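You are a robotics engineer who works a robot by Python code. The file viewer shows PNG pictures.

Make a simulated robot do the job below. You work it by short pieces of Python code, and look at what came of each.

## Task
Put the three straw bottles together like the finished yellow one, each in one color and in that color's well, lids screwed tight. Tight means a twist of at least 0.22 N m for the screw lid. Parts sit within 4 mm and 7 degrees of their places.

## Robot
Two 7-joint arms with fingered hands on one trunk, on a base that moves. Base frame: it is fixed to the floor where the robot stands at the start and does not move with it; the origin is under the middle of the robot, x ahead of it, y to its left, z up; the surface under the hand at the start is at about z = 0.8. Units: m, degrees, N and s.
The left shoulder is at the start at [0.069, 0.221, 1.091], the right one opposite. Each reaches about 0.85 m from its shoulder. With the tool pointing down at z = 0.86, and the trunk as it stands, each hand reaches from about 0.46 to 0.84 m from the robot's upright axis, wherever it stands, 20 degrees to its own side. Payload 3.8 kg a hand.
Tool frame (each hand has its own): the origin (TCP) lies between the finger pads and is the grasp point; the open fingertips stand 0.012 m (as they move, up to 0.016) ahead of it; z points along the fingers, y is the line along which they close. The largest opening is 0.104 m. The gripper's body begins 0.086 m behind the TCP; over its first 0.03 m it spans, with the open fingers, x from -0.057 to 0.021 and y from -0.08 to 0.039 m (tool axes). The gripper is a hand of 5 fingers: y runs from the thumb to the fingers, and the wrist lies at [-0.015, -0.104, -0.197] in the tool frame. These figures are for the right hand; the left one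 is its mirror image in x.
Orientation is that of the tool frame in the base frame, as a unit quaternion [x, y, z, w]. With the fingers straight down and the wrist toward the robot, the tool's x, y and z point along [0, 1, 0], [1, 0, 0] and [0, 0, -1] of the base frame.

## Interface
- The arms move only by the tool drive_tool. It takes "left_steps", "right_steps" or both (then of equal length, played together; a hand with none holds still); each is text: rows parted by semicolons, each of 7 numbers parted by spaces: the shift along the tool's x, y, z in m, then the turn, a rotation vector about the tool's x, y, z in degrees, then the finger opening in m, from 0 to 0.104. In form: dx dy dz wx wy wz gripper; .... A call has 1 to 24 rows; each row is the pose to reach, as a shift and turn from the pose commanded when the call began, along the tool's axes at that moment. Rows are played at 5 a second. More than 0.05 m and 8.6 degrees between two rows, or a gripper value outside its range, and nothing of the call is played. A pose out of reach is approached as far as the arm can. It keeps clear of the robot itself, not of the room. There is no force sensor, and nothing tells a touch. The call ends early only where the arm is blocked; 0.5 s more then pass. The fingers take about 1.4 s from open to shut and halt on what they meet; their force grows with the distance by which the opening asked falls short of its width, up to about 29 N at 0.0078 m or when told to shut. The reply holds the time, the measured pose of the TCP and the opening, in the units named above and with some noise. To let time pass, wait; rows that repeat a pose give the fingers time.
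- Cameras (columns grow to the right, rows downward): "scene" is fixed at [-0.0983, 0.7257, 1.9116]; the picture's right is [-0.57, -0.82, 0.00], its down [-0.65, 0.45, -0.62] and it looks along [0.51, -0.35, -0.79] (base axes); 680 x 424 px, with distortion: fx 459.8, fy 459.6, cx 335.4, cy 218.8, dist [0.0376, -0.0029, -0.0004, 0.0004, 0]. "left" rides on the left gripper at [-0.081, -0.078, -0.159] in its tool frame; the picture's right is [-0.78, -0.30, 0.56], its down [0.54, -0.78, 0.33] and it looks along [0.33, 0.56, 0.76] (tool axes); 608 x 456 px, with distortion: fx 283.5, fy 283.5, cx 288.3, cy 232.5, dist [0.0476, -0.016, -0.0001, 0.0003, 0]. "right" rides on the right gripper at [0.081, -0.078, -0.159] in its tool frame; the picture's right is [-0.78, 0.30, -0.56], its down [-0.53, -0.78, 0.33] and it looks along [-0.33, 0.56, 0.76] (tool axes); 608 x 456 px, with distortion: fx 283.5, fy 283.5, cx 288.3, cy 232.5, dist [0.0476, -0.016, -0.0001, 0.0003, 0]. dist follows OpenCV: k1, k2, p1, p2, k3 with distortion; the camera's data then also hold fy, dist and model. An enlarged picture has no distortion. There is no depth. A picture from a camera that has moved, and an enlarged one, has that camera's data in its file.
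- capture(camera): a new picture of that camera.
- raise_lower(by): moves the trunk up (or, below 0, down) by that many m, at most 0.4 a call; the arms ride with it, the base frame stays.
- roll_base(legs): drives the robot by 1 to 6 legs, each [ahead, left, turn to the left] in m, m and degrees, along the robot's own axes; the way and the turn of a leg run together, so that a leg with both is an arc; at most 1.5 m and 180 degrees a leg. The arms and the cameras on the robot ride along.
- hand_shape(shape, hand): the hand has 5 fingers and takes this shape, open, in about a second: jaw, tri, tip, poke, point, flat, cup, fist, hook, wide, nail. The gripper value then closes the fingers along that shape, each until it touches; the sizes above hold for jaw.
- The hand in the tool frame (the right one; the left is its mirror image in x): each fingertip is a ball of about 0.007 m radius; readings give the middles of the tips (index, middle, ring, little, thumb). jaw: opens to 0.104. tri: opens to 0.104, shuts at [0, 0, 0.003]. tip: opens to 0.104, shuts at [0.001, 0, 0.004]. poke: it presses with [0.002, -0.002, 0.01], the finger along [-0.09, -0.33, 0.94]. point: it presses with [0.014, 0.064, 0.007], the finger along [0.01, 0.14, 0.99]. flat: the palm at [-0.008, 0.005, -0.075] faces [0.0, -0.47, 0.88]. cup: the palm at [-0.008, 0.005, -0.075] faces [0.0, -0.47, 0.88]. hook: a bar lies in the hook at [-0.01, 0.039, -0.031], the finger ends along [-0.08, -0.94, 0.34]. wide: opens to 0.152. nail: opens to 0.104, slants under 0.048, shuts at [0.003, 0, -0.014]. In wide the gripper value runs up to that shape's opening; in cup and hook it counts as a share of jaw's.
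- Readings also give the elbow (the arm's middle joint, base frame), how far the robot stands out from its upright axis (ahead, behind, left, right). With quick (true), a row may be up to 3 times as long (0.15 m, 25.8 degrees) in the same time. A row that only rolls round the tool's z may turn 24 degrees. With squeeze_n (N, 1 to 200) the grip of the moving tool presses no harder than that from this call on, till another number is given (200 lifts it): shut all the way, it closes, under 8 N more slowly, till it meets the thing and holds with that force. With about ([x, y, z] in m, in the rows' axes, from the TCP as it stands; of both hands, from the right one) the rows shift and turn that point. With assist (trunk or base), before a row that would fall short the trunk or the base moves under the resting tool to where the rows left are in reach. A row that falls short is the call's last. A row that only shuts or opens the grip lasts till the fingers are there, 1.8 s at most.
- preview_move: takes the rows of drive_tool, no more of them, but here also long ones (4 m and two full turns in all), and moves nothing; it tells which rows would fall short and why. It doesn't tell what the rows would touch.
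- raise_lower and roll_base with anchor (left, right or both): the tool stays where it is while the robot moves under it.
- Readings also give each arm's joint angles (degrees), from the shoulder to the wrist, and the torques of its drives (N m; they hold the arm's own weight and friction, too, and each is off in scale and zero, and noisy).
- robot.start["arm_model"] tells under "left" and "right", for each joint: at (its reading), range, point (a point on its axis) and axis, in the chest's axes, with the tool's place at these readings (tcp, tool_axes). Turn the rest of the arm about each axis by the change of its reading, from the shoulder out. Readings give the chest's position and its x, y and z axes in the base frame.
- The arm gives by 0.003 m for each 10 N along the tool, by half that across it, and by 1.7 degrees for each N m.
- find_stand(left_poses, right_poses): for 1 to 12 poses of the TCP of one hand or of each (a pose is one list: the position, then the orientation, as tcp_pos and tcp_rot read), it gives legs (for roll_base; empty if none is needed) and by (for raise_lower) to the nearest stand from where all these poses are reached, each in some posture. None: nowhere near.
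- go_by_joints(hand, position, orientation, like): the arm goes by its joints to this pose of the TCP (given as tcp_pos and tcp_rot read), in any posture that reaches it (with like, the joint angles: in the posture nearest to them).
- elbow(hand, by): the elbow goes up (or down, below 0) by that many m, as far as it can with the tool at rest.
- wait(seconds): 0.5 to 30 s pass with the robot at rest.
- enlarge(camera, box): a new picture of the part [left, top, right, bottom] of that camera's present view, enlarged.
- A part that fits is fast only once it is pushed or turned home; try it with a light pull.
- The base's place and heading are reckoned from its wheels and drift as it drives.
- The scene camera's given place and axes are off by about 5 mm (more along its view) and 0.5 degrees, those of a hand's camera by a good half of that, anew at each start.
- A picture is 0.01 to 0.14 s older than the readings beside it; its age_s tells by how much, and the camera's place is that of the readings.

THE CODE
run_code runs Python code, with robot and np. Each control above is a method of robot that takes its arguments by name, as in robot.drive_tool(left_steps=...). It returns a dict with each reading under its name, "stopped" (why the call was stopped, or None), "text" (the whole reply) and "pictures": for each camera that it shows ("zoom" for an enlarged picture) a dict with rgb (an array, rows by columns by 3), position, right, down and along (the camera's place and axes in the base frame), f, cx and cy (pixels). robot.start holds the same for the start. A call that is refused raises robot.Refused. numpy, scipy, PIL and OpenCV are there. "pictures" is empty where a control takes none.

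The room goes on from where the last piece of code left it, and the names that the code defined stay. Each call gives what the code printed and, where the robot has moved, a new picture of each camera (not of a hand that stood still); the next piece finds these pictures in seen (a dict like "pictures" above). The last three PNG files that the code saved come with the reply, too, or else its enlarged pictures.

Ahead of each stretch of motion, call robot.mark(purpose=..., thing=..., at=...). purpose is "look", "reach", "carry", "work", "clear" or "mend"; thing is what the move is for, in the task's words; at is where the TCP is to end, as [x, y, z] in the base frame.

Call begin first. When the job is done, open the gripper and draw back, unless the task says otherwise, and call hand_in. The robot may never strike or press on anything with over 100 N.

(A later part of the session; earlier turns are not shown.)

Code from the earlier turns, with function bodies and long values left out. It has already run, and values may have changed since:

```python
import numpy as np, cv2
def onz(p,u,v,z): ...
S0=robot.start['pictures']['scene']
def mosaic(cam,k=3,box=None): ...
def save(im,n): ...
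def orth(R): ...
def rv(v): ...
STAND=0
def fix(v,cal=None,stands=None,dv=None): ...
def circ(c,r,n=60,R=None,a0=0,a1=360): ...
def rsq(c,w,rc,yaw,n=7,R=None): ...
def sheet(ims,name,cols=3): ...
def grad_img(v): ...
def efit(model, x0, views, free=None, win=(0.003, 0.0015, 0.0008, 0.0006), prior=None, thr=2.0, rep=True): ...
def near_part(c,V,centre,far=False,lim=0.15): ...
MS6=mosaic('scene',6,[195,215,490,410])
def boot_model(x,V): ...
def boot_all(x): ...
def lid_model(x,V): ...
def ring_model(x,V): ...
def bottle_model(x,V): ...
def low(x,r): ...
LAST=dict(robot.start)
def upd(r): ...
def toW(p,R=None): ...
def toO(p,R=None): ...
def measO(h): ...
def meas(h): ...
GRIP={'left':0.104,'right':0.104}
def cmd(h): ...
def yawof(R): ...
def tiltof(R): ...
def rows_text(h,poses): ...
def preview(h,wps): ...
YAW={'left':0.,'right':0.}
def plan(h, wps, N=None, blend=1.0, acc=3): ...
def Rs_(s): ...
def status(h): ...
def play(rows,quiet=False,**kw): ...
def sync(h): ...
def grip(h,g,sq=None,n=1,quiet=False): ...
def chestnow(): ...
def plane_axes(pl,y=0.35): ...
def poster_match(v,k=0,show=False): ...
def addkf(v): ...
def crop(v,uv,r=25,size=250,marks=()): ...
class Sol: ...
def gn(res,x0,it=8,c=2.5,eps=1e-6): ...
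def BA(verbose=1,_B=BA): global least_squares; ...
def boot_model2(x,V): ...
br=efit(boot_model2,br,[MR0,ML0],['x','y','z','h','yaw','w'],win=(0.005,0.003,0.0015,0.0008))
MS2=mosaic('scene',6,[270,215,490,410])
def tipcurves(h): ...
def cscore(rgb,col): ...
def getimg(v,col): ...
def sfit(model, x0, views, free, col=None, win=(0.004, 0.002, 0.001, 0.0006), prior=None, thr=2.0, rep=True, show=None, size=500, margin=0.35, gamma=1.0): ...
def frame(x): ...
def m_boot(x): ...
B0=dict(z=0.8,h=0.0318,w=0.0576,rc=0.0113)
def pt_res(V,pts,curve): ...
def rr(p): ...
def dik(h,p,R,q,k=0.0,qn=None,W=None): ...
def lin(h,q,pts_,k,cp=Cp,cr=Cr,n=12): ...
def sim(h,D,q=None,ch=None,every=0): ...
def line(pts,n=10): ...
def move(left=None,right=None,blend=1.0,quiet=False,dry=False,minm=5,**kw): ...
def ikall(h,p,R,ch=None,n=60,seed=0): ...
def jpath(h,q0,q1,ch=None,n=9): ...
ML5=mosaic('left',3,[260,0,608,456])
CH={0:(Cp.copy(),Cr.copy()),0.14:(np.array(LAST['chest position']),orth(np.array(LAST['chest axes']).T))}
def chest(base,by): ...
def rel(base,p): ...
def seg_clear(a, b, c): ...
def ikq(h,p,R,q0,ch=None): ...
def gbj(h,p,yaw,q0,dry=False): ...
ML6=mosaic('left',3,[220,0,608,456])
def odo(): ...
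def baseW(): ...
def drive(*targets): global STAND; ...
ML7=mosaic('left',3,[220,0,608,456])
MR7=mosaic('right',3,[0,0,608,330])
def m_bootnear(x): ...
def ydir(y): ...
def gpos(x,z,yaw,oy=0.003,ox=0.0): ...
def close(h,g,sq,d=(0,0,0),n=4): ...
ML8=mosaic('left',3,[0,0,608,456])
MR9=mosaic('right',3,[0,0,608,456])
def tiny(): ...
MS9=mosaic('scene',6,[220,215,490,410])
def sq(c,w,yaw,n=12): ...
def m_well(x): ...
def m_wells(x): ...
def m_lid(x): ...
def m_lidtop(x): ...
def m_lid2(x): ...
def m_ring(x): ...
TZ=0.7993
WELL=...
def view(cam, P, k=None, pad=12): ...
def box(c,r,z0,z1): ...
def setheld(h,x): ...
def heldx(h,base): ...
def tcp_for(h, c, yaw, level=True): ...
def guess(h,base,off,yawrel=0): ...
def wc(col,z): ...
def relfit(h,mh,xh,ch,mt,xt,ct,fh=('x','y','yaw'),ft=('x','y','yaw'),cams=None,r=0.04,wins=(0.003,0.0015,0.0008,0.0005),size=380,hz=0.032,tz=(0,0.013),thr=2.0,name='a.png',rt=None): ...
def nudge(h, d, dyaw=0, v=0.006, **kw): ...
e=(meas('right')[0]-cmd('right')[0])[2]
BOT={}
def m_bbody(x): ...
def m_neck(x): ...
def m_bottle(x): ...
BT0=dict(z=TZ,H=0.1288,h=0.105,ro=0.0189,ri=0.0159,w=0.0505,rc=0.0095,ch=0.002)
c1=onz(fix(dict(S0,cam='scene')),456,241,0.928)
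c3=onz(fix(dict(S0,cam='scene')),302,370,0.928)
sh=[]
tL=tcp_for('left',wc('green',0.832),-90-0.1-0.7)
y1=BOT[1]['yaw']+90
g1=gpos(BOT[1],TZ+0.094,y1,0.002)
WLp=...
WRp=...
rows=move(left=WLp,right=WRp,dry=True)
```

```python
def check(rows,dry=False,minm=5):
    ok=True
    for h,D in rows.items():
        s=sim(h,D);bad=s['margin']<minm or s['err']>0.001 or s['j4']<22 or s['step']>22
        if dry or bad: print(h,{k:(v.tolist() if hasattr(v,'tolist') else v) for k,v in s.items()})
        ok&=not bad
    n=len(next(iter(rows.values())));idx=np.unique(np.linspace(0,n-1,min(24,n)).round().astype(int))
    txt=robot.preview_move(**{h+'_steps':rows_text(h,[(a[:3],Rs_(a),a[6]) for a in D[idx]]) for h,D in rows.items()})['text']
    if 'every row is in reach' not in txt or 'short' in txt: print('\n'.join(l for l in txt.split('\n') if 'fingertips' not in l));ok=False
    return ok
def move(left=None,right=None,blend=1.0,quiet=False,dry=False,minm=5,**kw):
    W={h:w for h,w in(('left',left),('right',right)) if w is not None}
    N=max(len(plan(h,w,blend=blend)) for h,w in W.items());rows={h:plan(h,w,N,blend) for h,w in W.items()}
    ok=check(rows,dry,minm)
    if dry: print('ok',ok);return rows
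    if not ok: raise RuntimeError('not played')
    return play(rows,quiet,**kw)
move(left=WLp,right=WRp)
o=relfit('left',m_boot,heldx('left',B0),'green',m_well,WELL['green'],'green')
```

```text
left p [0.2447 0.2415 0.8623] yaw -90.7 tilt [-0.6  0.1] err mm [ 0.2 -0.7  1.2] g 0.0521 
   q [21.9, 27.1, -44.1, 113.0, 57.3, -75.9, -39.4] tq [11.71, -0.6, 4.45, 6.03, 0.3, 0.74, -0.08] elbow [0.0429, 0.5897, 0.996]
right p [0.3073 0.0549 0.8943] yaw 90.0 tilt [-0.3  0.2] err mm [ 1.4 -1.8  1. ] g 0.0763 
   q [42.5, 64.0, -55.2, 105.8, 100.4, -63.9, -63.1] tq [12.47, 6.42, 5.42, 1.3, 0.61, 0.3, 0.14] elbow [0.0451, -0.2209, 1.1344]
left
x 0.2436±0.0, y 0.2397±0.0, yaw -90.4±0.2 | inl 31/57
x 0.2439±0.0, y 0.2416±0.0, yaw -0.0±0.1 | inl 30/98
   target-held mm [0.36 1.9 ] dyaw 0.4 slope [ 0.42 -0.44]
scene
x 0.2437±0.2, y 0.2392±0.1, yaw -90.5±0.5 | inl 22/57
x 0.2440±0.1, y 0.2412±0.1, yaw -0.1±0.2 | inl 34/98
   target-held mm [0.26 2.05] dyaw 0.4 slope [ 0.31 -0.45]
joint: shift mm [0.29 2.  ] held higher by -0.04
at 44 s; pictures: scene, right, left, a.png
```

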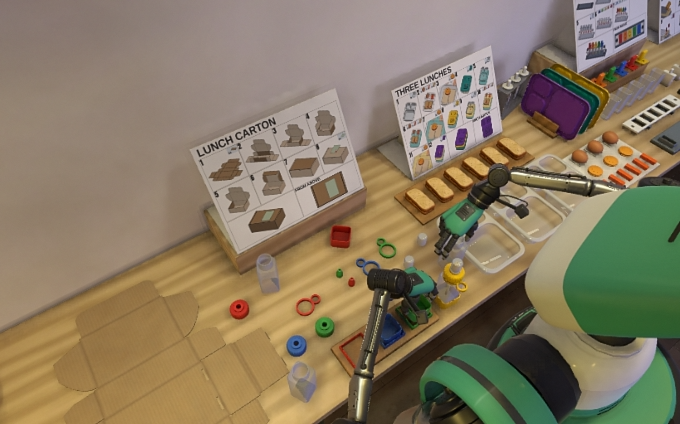

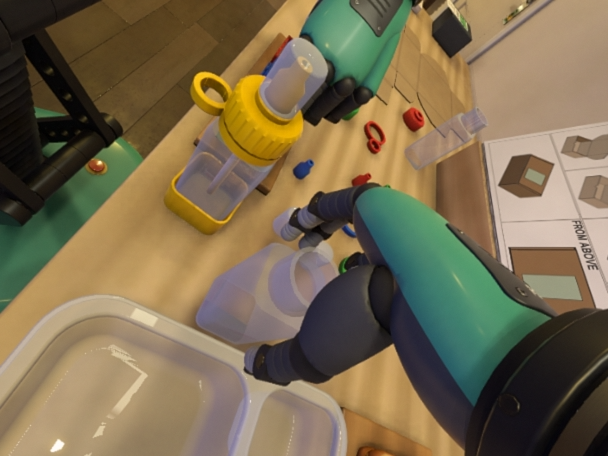

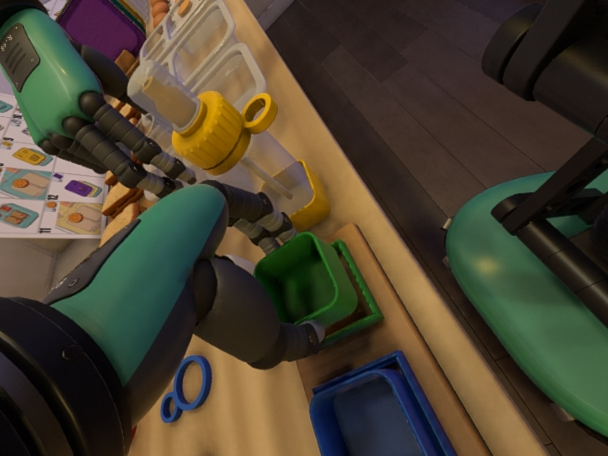

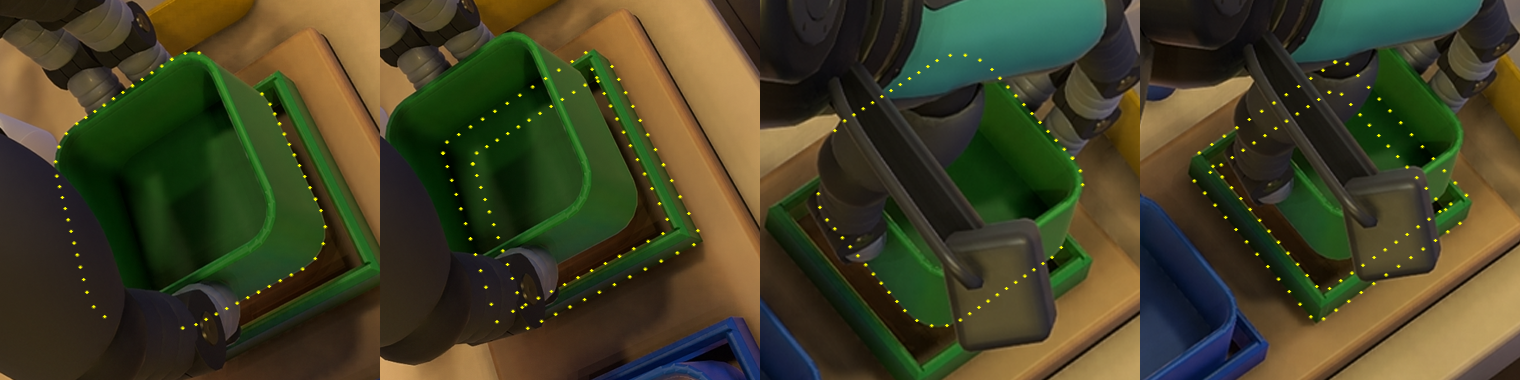

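```python
MY=mosaic('right',5,[160,30,340,240]);MYL=mosaic('left',5,[125,55,335,235]);save(MY,'b.png');save(MYL,'c.png')
nudge('left',[0.0003,0.002,-0.0222],0.4)
e=(meas('left')[0]-cmd('left')[0])[2];assert e<0.003,e
def grips(sq=None,n=4,**g):
    rows={}
    for h,v in g.items():
        D=plan(h,[dict(d=[0,0,0])],N=n);D[:,6]=np.linspace(GRIP[h],v,len(D)+1)[1:];rows[h]=np.vstack([D,D[-1:]])
    play(rows,**({} if sq is None else dict(squeeze_n=sq)))
robot.mark(purpose='reach',thing='first clear bottle',at=[float(a) for a in g1])
grips(20,left=0.072,right=0.036);print(LAST['right_fingertips'])
```

```text
left p [0.2452 0.2436 0.8401] yaw -90.6 tilt [-0.6  0.1] err mm [ 0.3 -0.6  1.2] g 0.0524 
   q [20.5, 27.5, -44.7, 110.5, 57.0, -73.1, -42.0] tq [12.72, 0.59, 3.84, 5.17, 0.01, 0.57, -0.18] elbow [0.0331, 0.5895, 0.9924]
left p [0.2465 0.2438 0.8396] yaw -90.7 tilt [-0.7  0.2] err mm [ 1.6 -0.4  0.7] g 0.0729 
   q [20.5, 27.5, -44.7, 110.4, 57.0, -73.0, -42.2] tq [11.91, -0.39, 3.64, 6.31, 0.31, 0.58, -0.04] elbow [0.0331, 0.5895, 0.9924]
right p [0.3074 0.0548 0.8938] yaw 90.0 tilt [-0.3  0.2] err mm [ 1.5 -1.9  0.5] g 0.0422 
   q [42.4, 64.0, -55.2, 105.8, 100.4, -63.8, -63.1] tq [13.14, 6.17, 5.59, 1.47, 0.77, 0.16, 0.14] elbow [0.0451, -0.2209, 1.1344]
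[[0.0079, 0.0301, 0.0041], [-0.0085, 0.0309, 0.0041], [-0.0255, -0.0072, -0.0631], [-0.0362, -0.0069, -0.0694], [0.0007, -0.0286, 0.0029]]
at 48 s; pictures: scene, right, left, b.png, c.png
```

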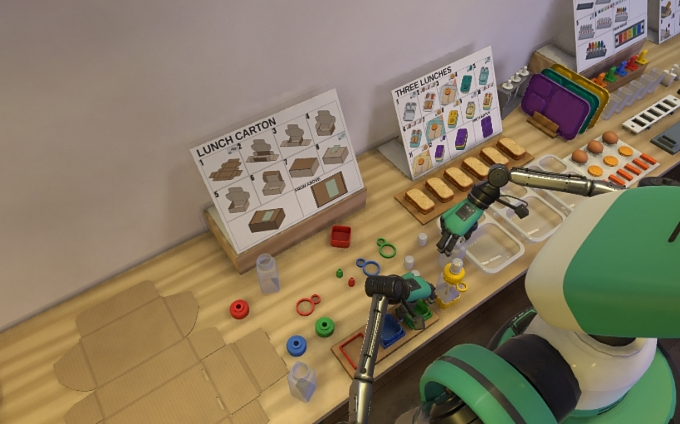

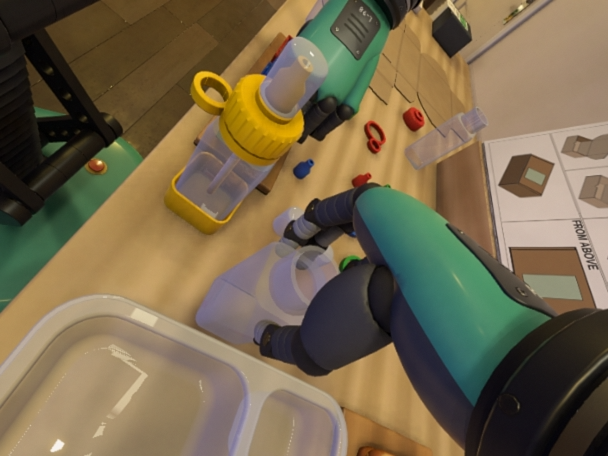

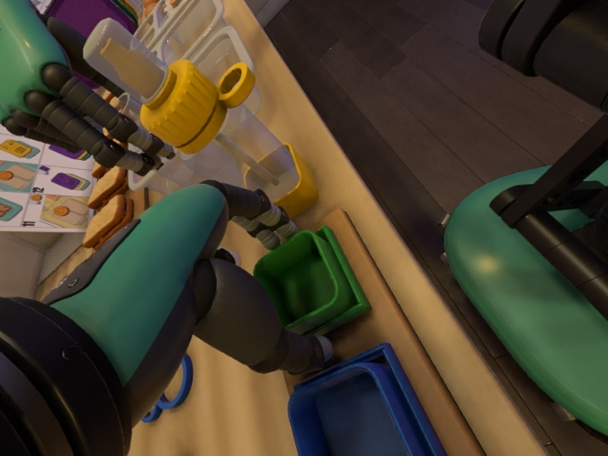

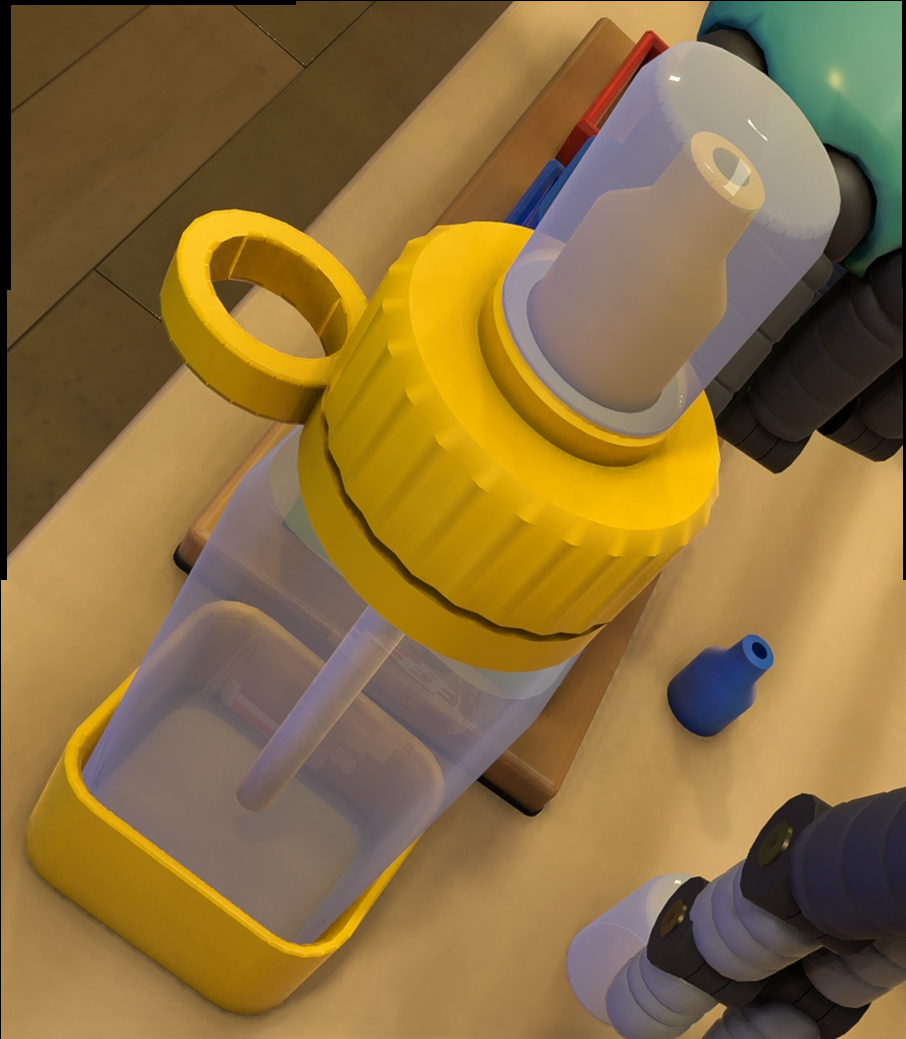

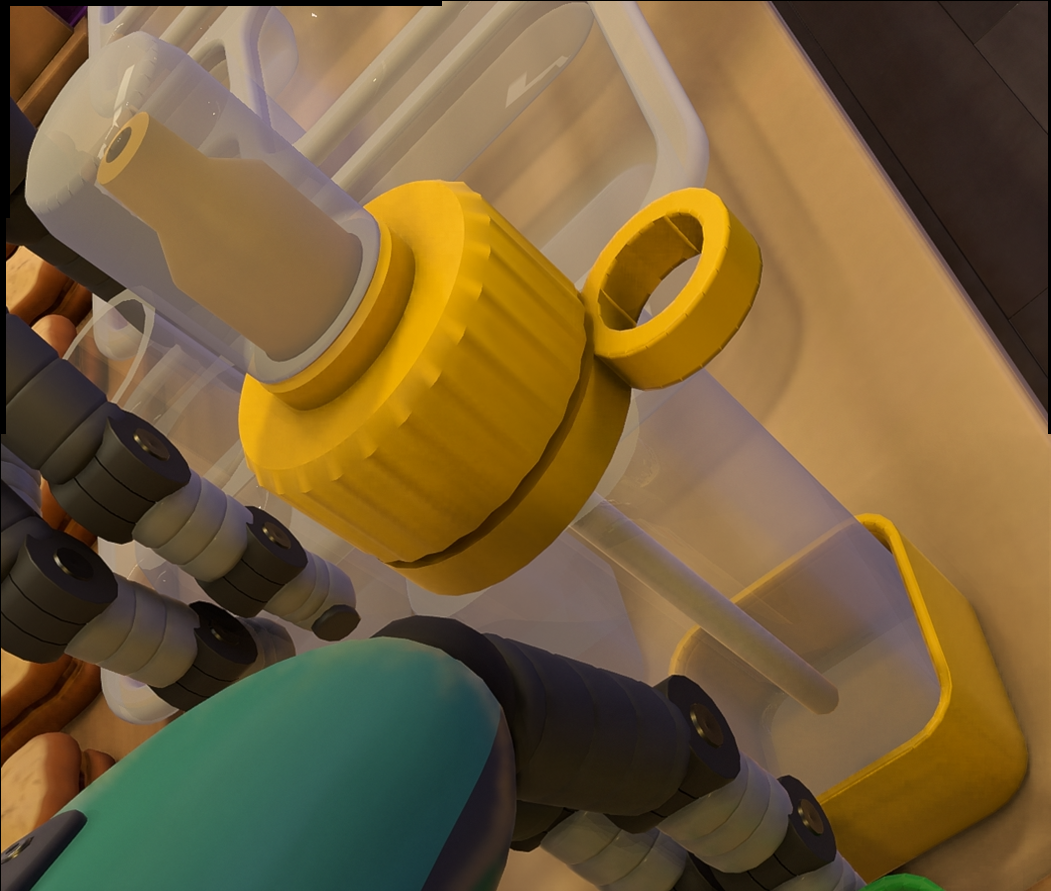

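```python
br=sfit(m_boot,dict(br,**B0),[MS9,MR9,MR7,ML8],['x','y','yaw'],'red')
yr=br['yaw']-90;g=gpos(br,TZ+0.029,yr,0.0,-0.002);sync('left')
robot.mark(purpose='reach',thing='red boot',at=[float(a) for a in g])
move(left=[dict(d=[0,0,0.045],v=0.035),dict(p=[0.30,0.255,0.92],tilt=(0,0)),dict(p=g+[-0.03,0,0.075],yaw=yr,tilt=(0,12),g=0.071),dict(p=g+[-0.003,-0.003,0.036],v=0.025)])
v=view('left',box(g,0.035,0.8,0.83));sh=[];x=sfit(m_boot,br,[v],['x','y','yaw'],'red',show=sh,margin=1.2);sheet(sh,'a.png')
```

```text
x 0.5529±0.0, y 0.2544±0.0, yaw 47.7±0.1 | inl 206/228
left p [0.5454 0.251  0.8621] yaw -42.0 tilt [ 0.4 11.9] err mm [-3.2  1.  -2.2] g 0.0724 
   q [50.9, 3.1, -43.4, 57.2, 27.5, -55.9, -11.4] tq [21.73, -1.98, 3.63, 6.65, -0.11, 1.0, 0.0] elbow [0.1686, 0.4705, 1.0622]
x 0.5544±0.0, y 0.2553±0.0, yaw 47.8±0.1 | inl 55/57
at 51 s; pictures: scene, left, a.png
```

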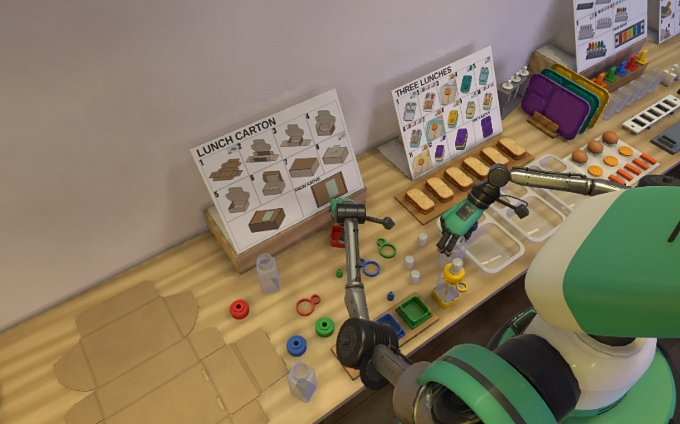

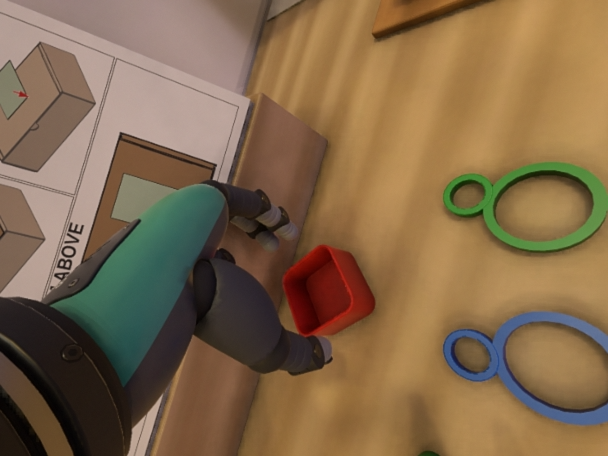

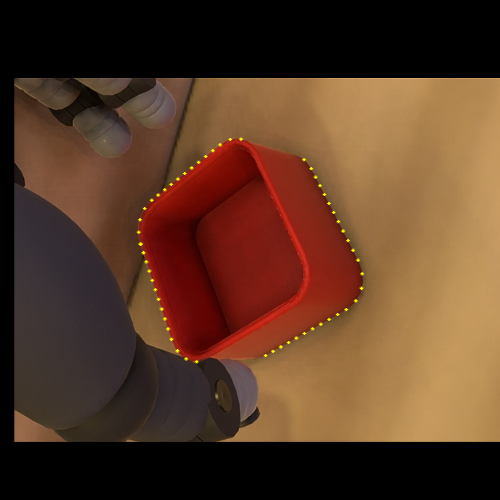

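```python
sync('left');g=gpos(x,TZ+0.0295,yr,0.0005,-0.002)
move(left=[dict(p=g+[-0.001,-0.001,0.02],yaw=x['yaw']-90,tilt=(0,12),v=0.012),dict(p=g,v=0.012)],quiet=True)
close('left',0.045,12)
xx=dict(x,tx=0,ty=0);v=view('left',box(g,0.035,0.8,0.83));sh=[]
xx=sfit(m_boot,xx,[v],['x','y','z','yaw','tx','ty'],'red',show=sh);setheld('left',xx);sheet(sh,'b.png')
```

```text
left p [0.5557 0.2549 0.8283] yaw -42.5 tilt [-0.2 11.8] err mm [ 2.3  1.4 -0.5] g 0.0529 
   q [51.3, 0.8, -43.3, 48.3, 28.7, -48.8, -15.3] tq [23.09, -2.86, 3.15, 6.52, -0.05, 0.88, -0.07] elbow [0.1663, 0.459, 1.0631]
   tips [[-0.0079, 0.0369, 0.0046], [0.0087, 0.0359, 0.0042], [-0.0005, -0.0323, 0.0033]]
x 0.5572±0.2, y 0.2527±0.1, z 0.7992±0.2, yaw 48.8±0.2, tx -0.3±0.5, ty 0.5±0.3 | inl 39/57
in hand [-6.5  2.5 28.4] axis [12.3  0.3] yaw rel 91.3
at 55 s; pictures: scene, left, b.png
```

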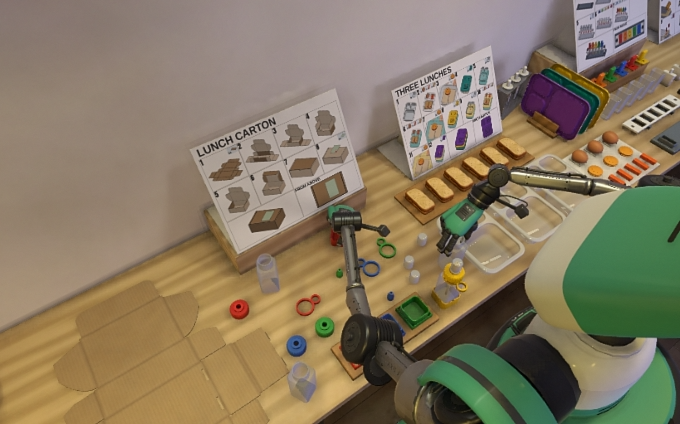

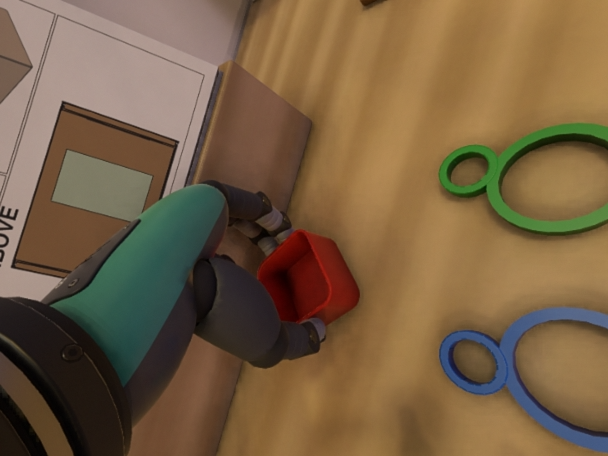

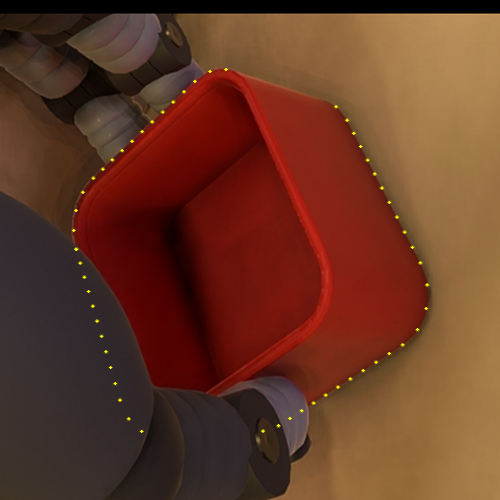

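```python
sync('left')
tL=tcp_for('left',wc('red',0.832),-90-0.1-1.3)
W1=[dict(d=[-0.008,-0.002,0.04],v=0.03),dict(p=[0.46,0.29,0.92]),dict(tL,p=tL['p']+[0.02,-0.01,0.045]),dict(tL,v=0.025)]
robot.mark(purpose='carry',thing='red boot',at=[float(a) for a in tL['p']])
move(left=W1,dry=True);move(left=W1)
o=relfit('left',m_boot,heldx('left',B0),'red',m_well,WELL['red'],'red')
```

```text
left {'q': [2.1, 63.7, -25.7, 124.4, 79.0, -54.1, -63.1], 'margin': 19, 'j': 4, 'err': 0.0, 'elbow': [-0.04, 0.73, 1.1], 'ezmin': 1.02, 'j4': 50, 'step': 13, 'n': 15}
ok True
left p [0.2425 0.4219 0.8599] yaw -91.2 tilt [-0.2 12.2] err mm [-2.2 -2.  -1.2] g 0.0527 
   q [3.3, 64.9, -27.8, 124.8, 79.0, -52.6, -62.0] tq [8.49, 7.5, 5.72, 4.32, 0.39, 0.75, -0.06] elbow [-0.0387, 0.7328, 1.1084]
left
x 0.2422±0.0, y 0.4184±0.0, yaw -0.2±0.2 | inl 21/57
x 0.2450±0.0, y 0.4207±0.0, yaw -0.2±0.1 | inl 34/98
   target-held mm [2.82 2.24] dyaw 0.0 slope [ 0.65 -0.49]
scene
x 0.2414±0.2, y 0.4196±0.2, yaw 0.5±0.8 | inl 11/57
x 0.2443±0.1, y 0.4210±0.2, yaw -0.3±0.2 | inl 23/98
   target-held mm [2.91 1.46] dyaw -0.8 slope [ 0.31 -0.28]
joint: shift mm [3.14 1.63] held higher by 0.58
at 58 s; pictures: scene, left, a.png
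```

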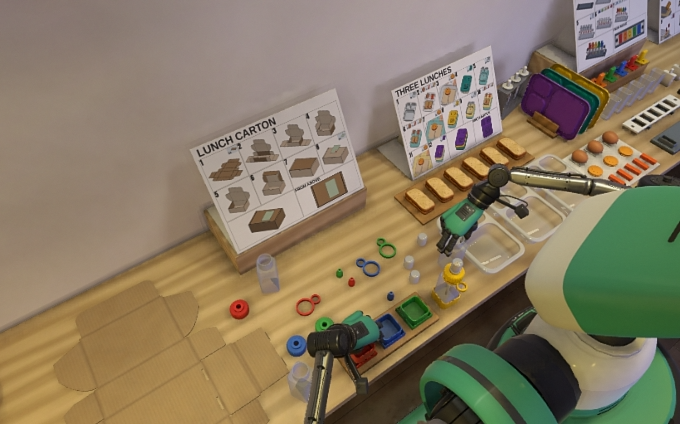

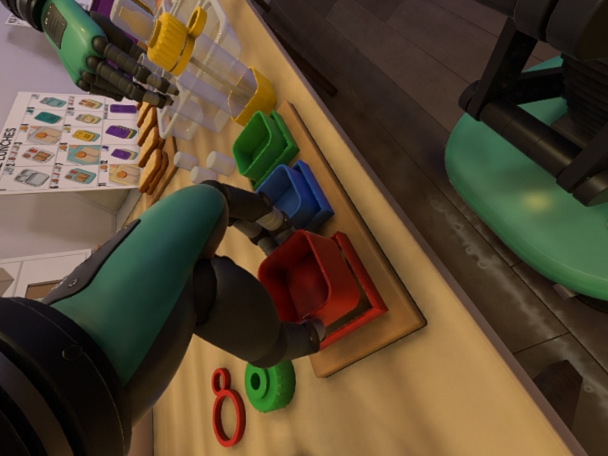

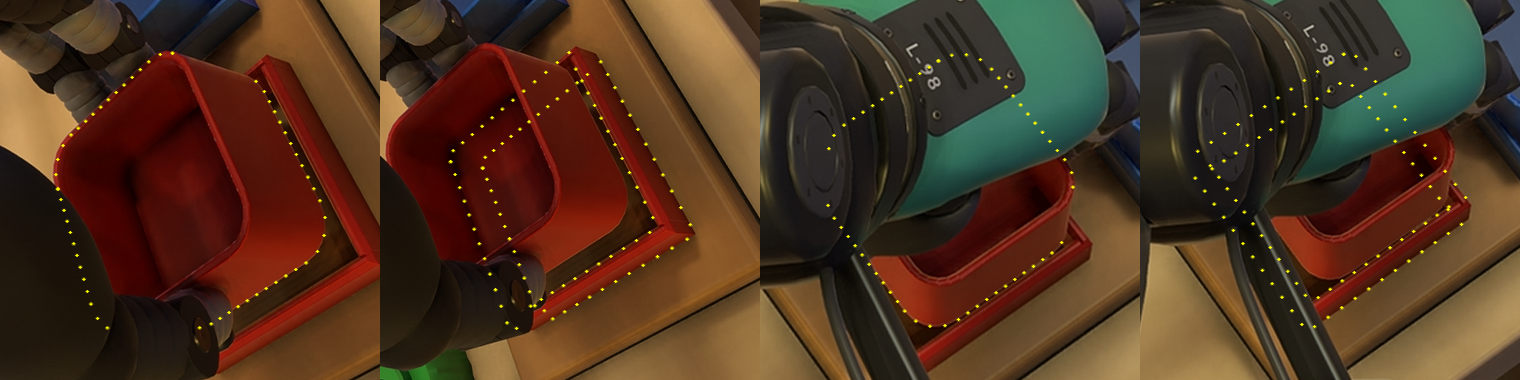

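```python
sh=[];v=o[0][4]
a=sfit(m_boot,o[0][2],[v],['x','y','z','yaw','tx','ty'],'red',(0.002,0.001,0.0005),show=sh,size=600);b=o[0][3];print('shift',(b['x']-a['x'])*1e3,(b['y']-a['y'])*1e3)
vl=mosaic('left',3,[250,0,420,130]);vl['stand']=STAND;save((np.clip((vl['rgb']/255.)**0.45,0,1)*255).astype(np.uint8),'b.png')
vl2=mosaic('left',3,[480,320,608,456]);vl2['stand']=STAND;save((np.clip((vl2['rgb']/255.)**0.45,0,1)*255).astype(np.uint8),'c.png')
sheet(sh,'a.png')
VL=fix(dict(seen['left'],cam='left',stand=STAND));print(onz(VL,335,92,0),onz(VL,575,365,0),onz(VL,445,160,0.3),onz(VL,470,220,0.3))
```

```text
x 0.2416±0.2, y 0.4190±0.1, z 0.8324±0.2, yaw 0.1±0.3, tx 0.4±0.4, ty -0.3±0.4 | inl 31/57
shift 3.4348213998625363 1.6246603812201665
[ 0.2362 -0.7965  0.    ] [0.2174 0.5594 0.    ] [0.1126 0.0917 0.3   ] [0.1599 0.248  0.3   ]
at 58 s; pictures: b.png, c.png, a.png
```

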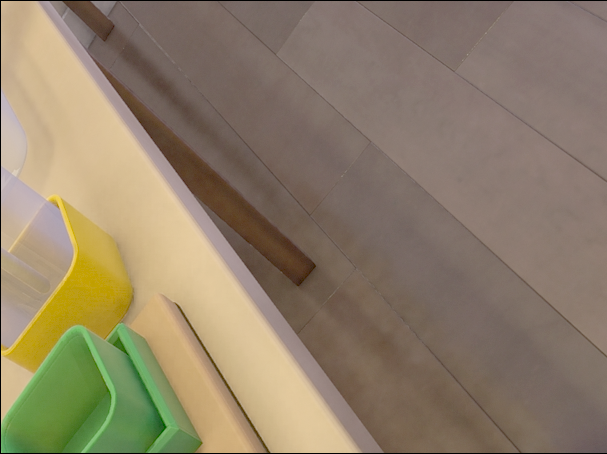

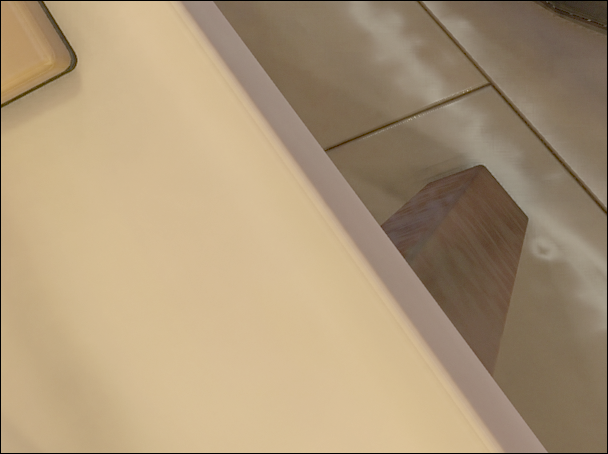

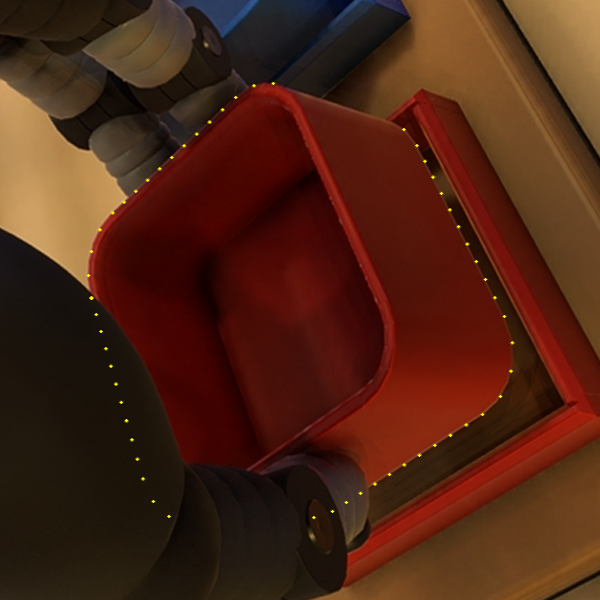

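```python
nudge('left',[0.0033,0.0016,-0.0214],-0.2)
e=(meas('left')[0]-cmd('left')[0])[2];assert e<0.002,e
robot.mark(purpose='clear',thing='red boot',at=[0.247,0.5,1.0])
grips(left=0.070,n=3)
x=guess('right',BT0,[0,0.0005,0.0945],-90);v=view('right',box([x['x'],x['y']],0.03,0.8,0.93));sh=[]
x=sfit(m_bottle,x,[v,view('scene',box([x['x'],x['y']],0.03,0.8,0.93))],['x','y','yaw','tx','ty'],'clear',(0.003,0.0015,0.0008),thr=0.7,show=sh,size=600,margin=0.15);setheld('right',x);sheet(sh,'a.png')
```

```text
left p [0.2458 0.4239 0.8394] yaw -91.2 tilt [-0.3 12.4] err mm [-2.2 -1.6 -0.3] g 0.0525 
   q [3.3, 62.7, -29.4, 121.4, 78.2, -51.9, -64.7] tq [7.81, 7.23, 5.04, 4.62, 0.19, 0.53, -0.15] elbow [-0.0376, 0.7248, 1.0967]
left p [0.2457 0.4239 0.8392] yaw -91.2 tilt [-0.3 12.2] err mm [-2.3 -1.6 -0.5] g 0.0686 
   q [3.3, 62.7, -29.4, 121.4, 78.2, -51.9, -64.7] tq [8.44, 7.5, 5.56, 4.37, 0.33, 0.57, -0.07] elbow [-0.0376, 0.7248, 1.0967]
x 0.3068±0.1, y 0.0534±0.1, yaw -0.8±0.2, tx -0.8±0.0, ty -0.2±0.0 | inl 92/278
in hand [ 0.3 -1.8 94.5] axis [0.4 1. ] yaw rel -90.8
at 62 s; pictures: scene, left, a.png
```

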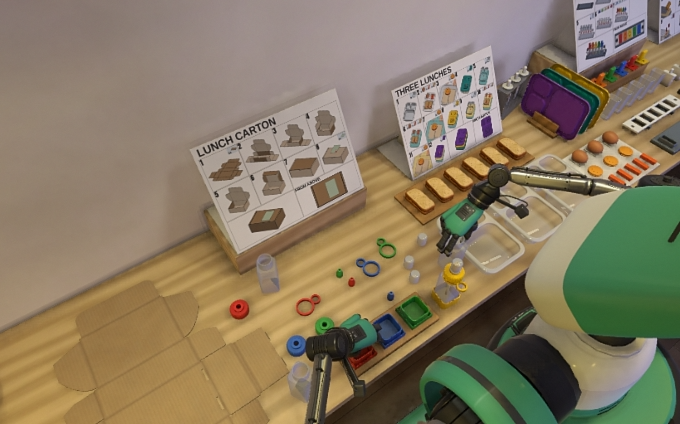

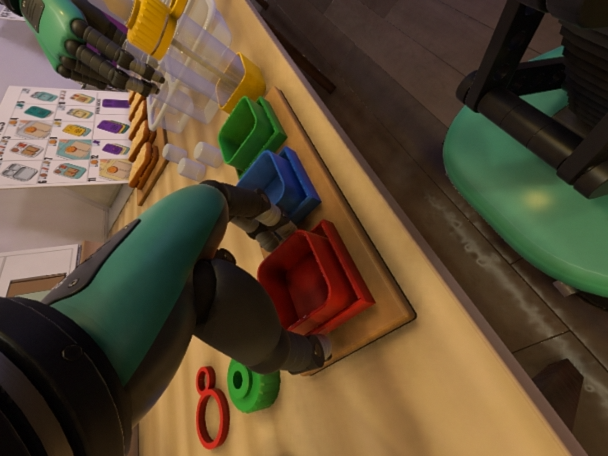

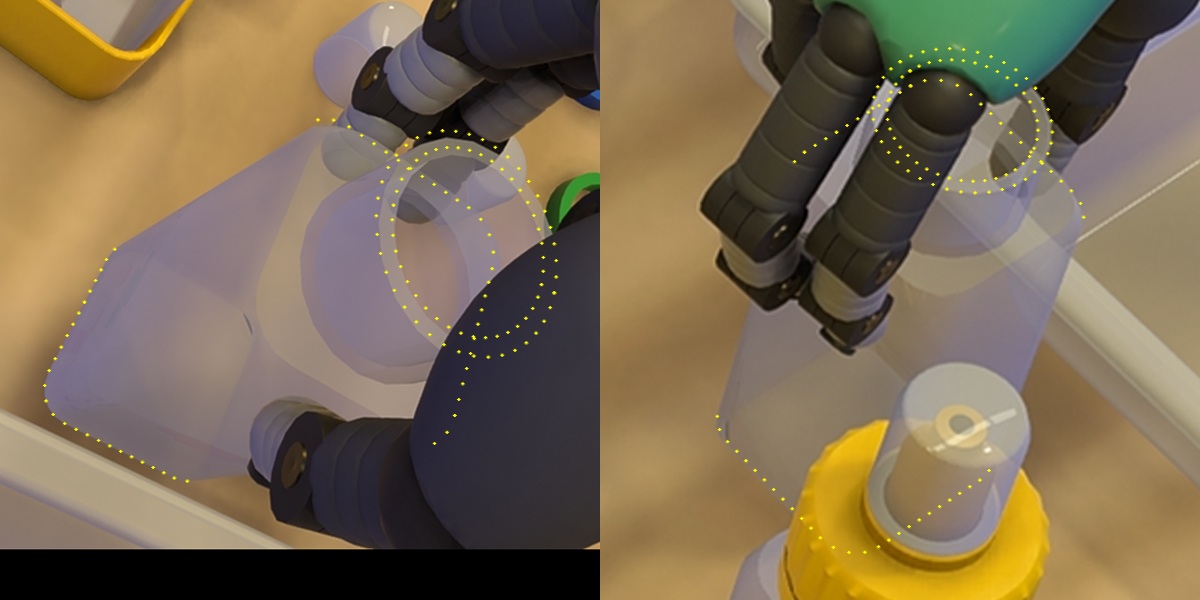

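```python
x=sfit(m_bottle,x,[v],['x','y','yaw','tx','ty'],'clear',(0.003,0.0015,0.0008),thr=0.7);setheld('right',x)
vs=view('scene',box([0.244,0.286],0.085,0.81,0.845));BOOT={}
for c in('green','blue'): BOOT[c]=sfit(m_boot,dict(B0,x=WELL[c]['x'],y=WELL[c]['y'],z=0.8107,yaw=0),[vs],['x','y','yaw'],c,(0.002,0.001,0.0006))
sync('left');sync('right')
tR=tcp_for('right',[BOOT['green']['x'],BOOT['green']['y'],0.850],90+BOOT['green']['yaw']+(-(x['yaw']-yawof(meas('right')[1]))-90))
y3=BOT[3]['yaw']-90;g3=gpos(BOT[3],TZ+0.094,y3,0.0)
robot.mark(purpose='carry',thing='clear bottle for the green boot',at=[float(a) for a in tR['p']])
WLp=[dict(d=[0,0,0.05],v=0.035),dict(p=[0.25,0.44,0.975],tilt=(0,3)),dict(p=g3+[0,-0.01,0.09],yaw=y3,tilt=(0,0),g=0.076),dict(p=g3+[0,0,0.05]),dict(p=g3,v=0.02)]
WRp=[dict(d=[0.003,0,0.06],v=0.025),dict(p=[0.32,0.13,0.975],v=0.03),dict(p=[0.305,0.215,0.975],v=0.03),dict(tR,p=tR['p']+[0,0,0.022],v=0.025),dict(tR,v=0.012)]
move(left=WLp,right=WRp,dry=True);move(left=WLp,right=WRp);tiny()
```

```text
x 0.3067±0.1, y 0.0534±0.1, yaw -0.9±0.2, tx -0.3±0.0, ty 0.3±0.0 | inl 79/139
in hand [ 0.3 -1.7 94.5] axis [-0.   0.5] yaw rel -90.9
x 0.2440±0.1, y 0.2418±0.1, yaw -0.4±0.3 | inl 31/57
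x 0.2454±0.1, y 0.3317±0.1, yaw -0.6±0.3 | inl 37/57
left {'q': [-12.6, 109.0, -23.8, 116.7, 146.2, -26.9, -85.2], 'margin': 10, 'j': 5, 'err': 0.0, 'elbow': [-0.01, 0.75, 1.32], 'ezmin': 1.1, 'j4': 117, 'step': 40, 'n': 15}
right {'q': [53.0, 45.5, -66.4, 121.8, 78.0, -63.4, -24.4], 'margin': 22, 'j': 4, 'err': 0.0, 'elbow': [0.12, -0.16, 1.11], 'ezmin': 1.11, 'j4': 106, 'step': 5, 'n': 15}
ok False
left {'q': [-12.6, 109.0, -23.8, 116.7, 146.2, -26.9, -85.2], 'margin': 10, 'j': 5, 'err': 0.0, 'elbow': [-0.01, 0.75, 1.32], 'ezmin': 1.1, 'j4': 117, 'step': 40, 'n': 15}
Traceback (most recent call last):
  File "code56", line 11, in <module>
    move(left=WLp,right=WRp,dry=True);move(left=WLp,right=WRp);tiny()
                                      ~~~~^^^^^^^^^^^^^^^^^^^^
  File "code49", line 17, in move
    if not ok: raise RuntimeError('not played')
               ^^^^^^^^^^^^^^^^^^^^^^^^^^^^^^^^
RuntimeError: not played
at 62 s; pictures: scene, 383_zoom.png, 384_zoom.png, 385_zoom.png
```

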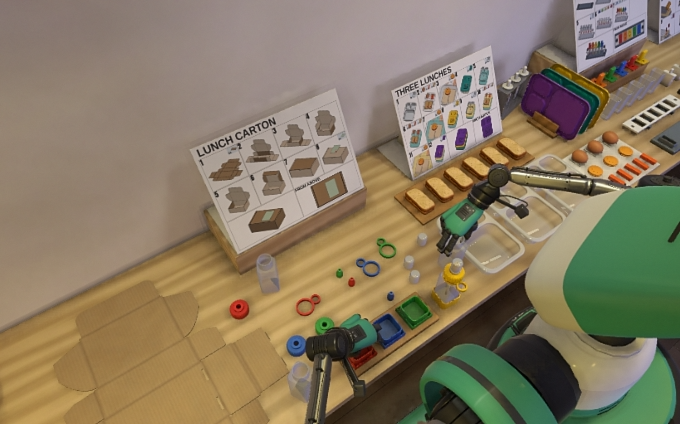

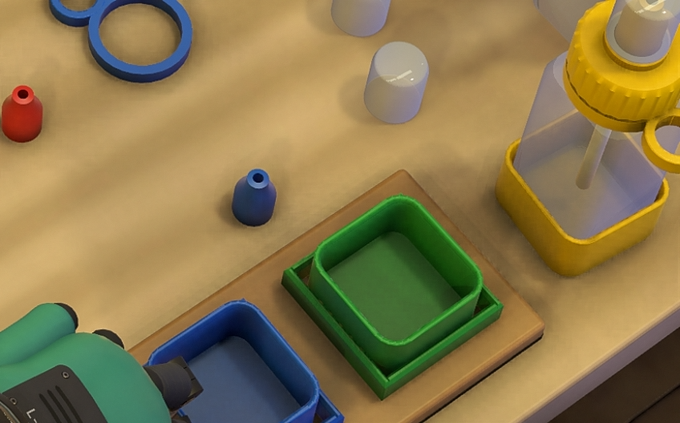

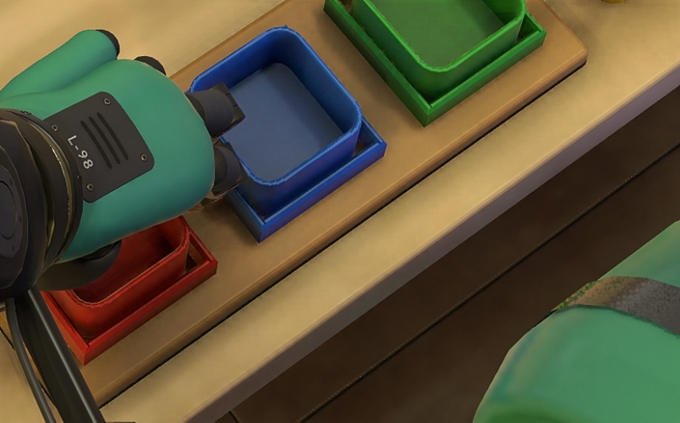

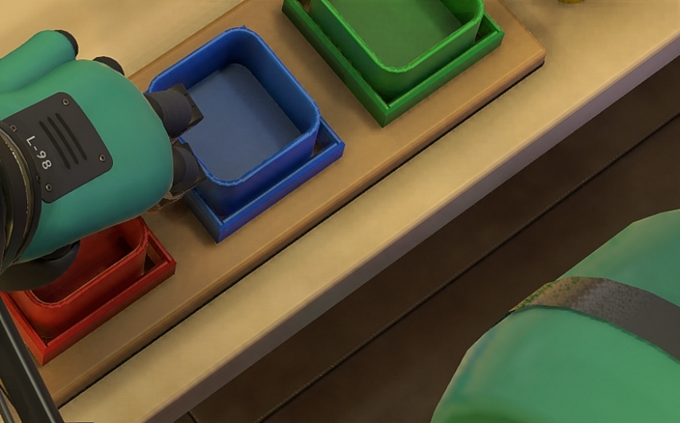

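```python
def show(s): return {k:(v.tolist() if hasattr(v,'tolist') else v) for k,v in s.items()}
def ltraj(pts,n=8):
    out=[]
    for a,b in zip(pts[:-1],pts[1:]):
        A=np.r_[a[0],a[1],0,a[2] if len(a)>2 else 0,0];Bb=np.r_[b[0],b[1],0,b[2] if len(b)>2 else 0,0]
        n=int(max(np.linalg.norm(A[:3]-Bb[:3])/0.04,abs(A[3]-Bb[3])/7.8))+1;out.append(np.linspace(A,Bb,n+1)[1:])
    return np.vstack(out)
b=baseW();p0=cmd('left')[0];q0=LAST['left_joint angles']
for up in(0,0.07,0.14):
    ch=chest(b,0.14+up);ch=(ch[0]+[-0.01*up/0.07,0,0],ch[1]);ps=p0+[0,0,up]
    for y,yp in((-63.6,-90),(26.4,0)):
        s=sim('left',ltraj([(ps,-91,12),([0.25,0.44,0.975],-80 if y<0 else -50,3),([0.247,0.57,0.98],y),([0.247,0.579,0.893],y)]),q0,ch);print(up,y,show(s))
        s=sim('left',ltraj([([0.247,0.579,0.893],y),([0.247,0.579,0.96],y),([0.245,0.331,0.96],yp),([0.245,0.331,0.905],yp)]),s['q'],ch);print('     ',show(s))
    for yp in(0,-90):
        s=sim('left',ltraj([(ps,-91,12),([0.3,0.44,0.975],-80,3),([0.538,0.503,0.98],-26.6),([0.538,0.503,0.893],-26.6),([0.538,0.503,0.96],-26.6),([0.245,0.331,0.96],yp),([0.245,0.331,0.905],yp)]),q0,ch);print(up,'b2',yp,show(s))
```

```text
0 -63.6 {'q': [9.0, 99.9, -38.9, 116.1, 127.8, -34.0, -71.8], 'margin': 14, 'j': 4, 'err': 0.0, 'elbow': [-0.05, 0.76, 1.28], 'ezmin': 1.11, 'j4': 116, 'step': 19, 'n': 11}
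      {'q': [26.0, 47.7, -40.8, 121.7, 75.1, -72.5, -40.3], 'margin': 16, 'j': 4, 'err': 0.0, 'elbow': [0.04, 0.67, 1.06], 'ezmin': 1.06, 'j4': 119, 'step': 22, 'n': 11}
0 26.4 {'q': [-32.7, 54.9, 9.7, 139.8, 16.1, -75.5, 64.0], 'margin': 0, 'j': 4, 'err': 0.0426, 'elbow': [-0.14, 0.71, 1.09], 'ezmin': 1.09, 'j4': 125, 'step': 15, 'n': 19}
      {'q': [16.8, 38.3, -51.8, 138.4, 2.3, -94.4, 61.1], 'margin': 0, 'j': 4, 'err': 0.0502, 'elbow': [0.01, 0.63, 1.01], 'ezmin': 1.01, 'j4': 138, 'step': 14, 'n': 11}
0 b2 0 {'q': [20.5, 40.5, -55.0, 138.4, 4.3, -94.3, 64.3], 'margin': 1, 'j': 4, 'err': 0.0, 'elbow': [0.02, 0.64, 1.02], 'ezmin': 1.02, 'j4': 69, 'step': 12, 'n': 27}
0 b2 -90 {'q': [26.3, 47.9, -41.2, 121.7, 75.3, -72.2, -40.2], 'margin': 18, 'j': 4, 'err': 0.0, 'elbow': [0.04, 0.67, 1.06], 'ezmin': 1.06, 'j4': 69, 'step': 8, 'n': 27}
0.07 -63.6 {'q': [-5.2, 83.4, -25.4, 106.5, 112.5, -37.8, -68.9], 'margin': 21, 'j': 4, 'err': 0.0, 'elbow': [-0.06, 0.76, 1.26], 'ezmin': 1.17, 'j4': 107, 'step': 16, 'n': 9}
      {'q': [21.0, 43.1, -42.4, 112.1, 70.6, -67.9, -48.9], 'margin': 23, 'j': 4, 'err': 0.0, 'elbow': [0.02, 0.66, 1.1], 'ezmin': 1.1, 'j4': 111, 'step': 18, 'n': 11}
0.07 26.4 {'q': [-27.0, 51.6, -3.1, 129.0, 7.3, -67.4, 65.9], 'margin': 3, 'j': 4, 'err': 0.0, 'elbow': [-0.14, 0.7, 1.14], 'ezmin': 1.14, 'j4': 122, 'step': 10, 'n': 19}
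      {'q': [5.5, 33.7, -47.4, 128.3, -6.3, -81.9, 56.4], 'margin': 3, 'j': 4, 'err': 0.0, 'elbow': [-0.04, 0.61, 1.06], 'ezmin': 1.06, 'j4': 128, 'step': 9, 'n': 11}
0.07 b2 0 {'q': [8.4, 35.8, -50.2, 128.3, -5.0, -82.1, 59.2], 'margin': 9, 'j': 4, 'err': 0.0, 'elbow': [-0.03, 0.62, 1.06], 'ezmin': 1.06, 'j4': 55, 'step': 14, 'n': 26}
0.07 b2 -90 {'q': [22.0, 43.9, -43.6, 112.1, 71.2, -67.0, -48.6], 'margin': 26, 'j': 4, 'err': 0.0, 'elbow': [0.02, 0.66, 1.11], 'ezmin': 1.11, 'j4': 55, 'step': 9, 'n': 26}
0.14 -63.6 {'q': [-4.7, 63.0, -20.5, 94.1, 96.9, -47.2, -71.6], 'margin': 28, 'j': 4, 'err': 0.0, 'elbow': [-0.08, 0.73, 1.24], 'ezmin': 1.22, 'j4': 94, 'step': 8, 'n': 9}
      {'q': [19.6, 38.3, -45.3, 99.9, 69.2, -62.2, -58.0], 'margin': 33, 'j': 4, 'err': 0.0, 'elbow': [0.0, 0.64, 1.15], 'ezmin': 1.15, 'j4': 100, 'step': 6, 'n': 11}
0.14 26.4 {'q': [-23.0, 33.9, -4.6, 116.1, -1.3, -59.3, 53.7], 'margin': 13, 'j': 4, 'err': 0.0, 'elbow': [-0.17, 0.63, 1.15], 'ezmin': 1.15, 'j4': 116, 'step': 10, 'n': 19}
      {'q': [-5.9, 22.4, -37.9, 116.1, -14.5, -68.0, 46.9], 'margin': 14, 'j': 4, 'err': 0.0, 'elbow': [-0.11, 0.57, 1.1], 'ezmin': 1.1, 'j4': 116, 'step': 6, 'n': 11}
0.14 b2 0 {'q': [1.7, 29.9, -46.5, 116.1, -11.1, -70.0, 56.4], 'margin': 19, 'j': 4, 'err': 0.0, 'elbow': [-0.07, 0.6, 1.12], 'ezmin': 1.12, 'j4': 26, 'step': 17, 'n': 25}
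0.14 b2 -90 {'q': [20.3, 38.8, -46.2, 99.9, 69.8, -61.6, -57.7], 'margin': 24, 'j': 4, 'err': 0.0, 'elbow': [0.01, 0.64, 1.16], 'ezmin': 1.16, 'j4': 26, 'step': 14, 'n': 25}
at 62 s; pictures: none, as the robot has not moved
```

```python
robot.mark(purpose='carry',thing='clear bottle for the green boot',at=[float(a) for a in tR['p']])
r=upd(robot.raise_lower(by=0.10));sync('left');sync('right');status('left');status('right')
print([l for l in r['text'].split('\n') if ':' not in l or 'chest' in l or 'trunk' in l])
CH[0.24]=(rv([0,0,-np.radians(odo()[2])])@(np.array(LAST['chest position'])-[odo()[0],odo()[1],0]),rv([0,0,-np.radians(odo()[2])])@orth(np.array(LAST['chest axes']).T));print(CH[0.24])
WLp=[dict(p=[0.25,0.46,0.98],tilt=(0,3)),dict(p=g3+[0,-0.01,0.09],yaw=y3,tilt=(0,0),g=0.076),dict(p=g3+[0,0,0.05]),dict(p=g3,v=0.02)]
WRp=[dict(p=[0.32,0.13,0.985],v=0.03),dict(p=[0.305,0.215,0.975],v=0.03),dict(tR,p=tR['p']+[0,0,0.022],v=0.025),dict(tR,v=0.012)]
move(left=WLp,right=WRp,dry=True);tiny()
```

```text
left p [0.2464 0.4234 0.9391] yaw -91.5 tilt [-0.2 12.5] err mm [0. 0. 0.] g 0.0686 
   q [5.3, 61.9, -32.9, 118.9, 79.2, -52.2, -65.6] tq [9.91, 7.88, 5.67, 4.38, 0.36, 0.55, -0.01] elbow [-0.0404, 0.7253, 1.1939]
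right p [0.3064 0.055  0.9919] yaw 89.9 tilt [-0.1 -0.1] err mm [0. 0. 0.] g 0.042 
   q [29.1, 56.1, -39.5, 102.6, 92.6, -72.3, -63.1] tq [13.67, 6.84, 5.29, 3.04, 0.84, 0.17, 0.21] elbow [0.0277, -0.1994, 1.1978]
['trunk travel left (down, up): [-0.415, 0.041]', 'chest position: [-0.1172, 0.252, 1.3424]', 'chest axes: [[1.0, 0.0017, -0.0063], [-0.0017, 1.0, 0.0], [0.0063, 0.0, 1.0]]']
(array([-0.0257,  0.002 ,  1.3424]), array([[ 1.    ,  0.0018,  0.0063],
       [-0.0018,  1.    , -0.    ],
       [-0.0063,  0.    ,  1.    ]]))
left {'q': [-9.9, 74.6, -22.1, 102.1, 104.8, -41.4, -68.8], 'margin': 25, 'j': 4, 'err': 0.0, 'elbow': [-0.06, 0.75, 1.25], 'ezmin': 1.2, 'j4': 102, 'step': 9, 'n': 12}
right {'q': [29.6, 36.6, -55.9, 109.6, 66.7, -64.5, -38.6], 'margin': 33, 'j': 4, 'err': 0.0, 'elbow': [0.06, -0.12, 1.13], 'ezmin': 1.13, 'j4': 102, 'step': 4, 'n': 12}
ok True
at 63 s; pictures: scene, right, left, t.png
```

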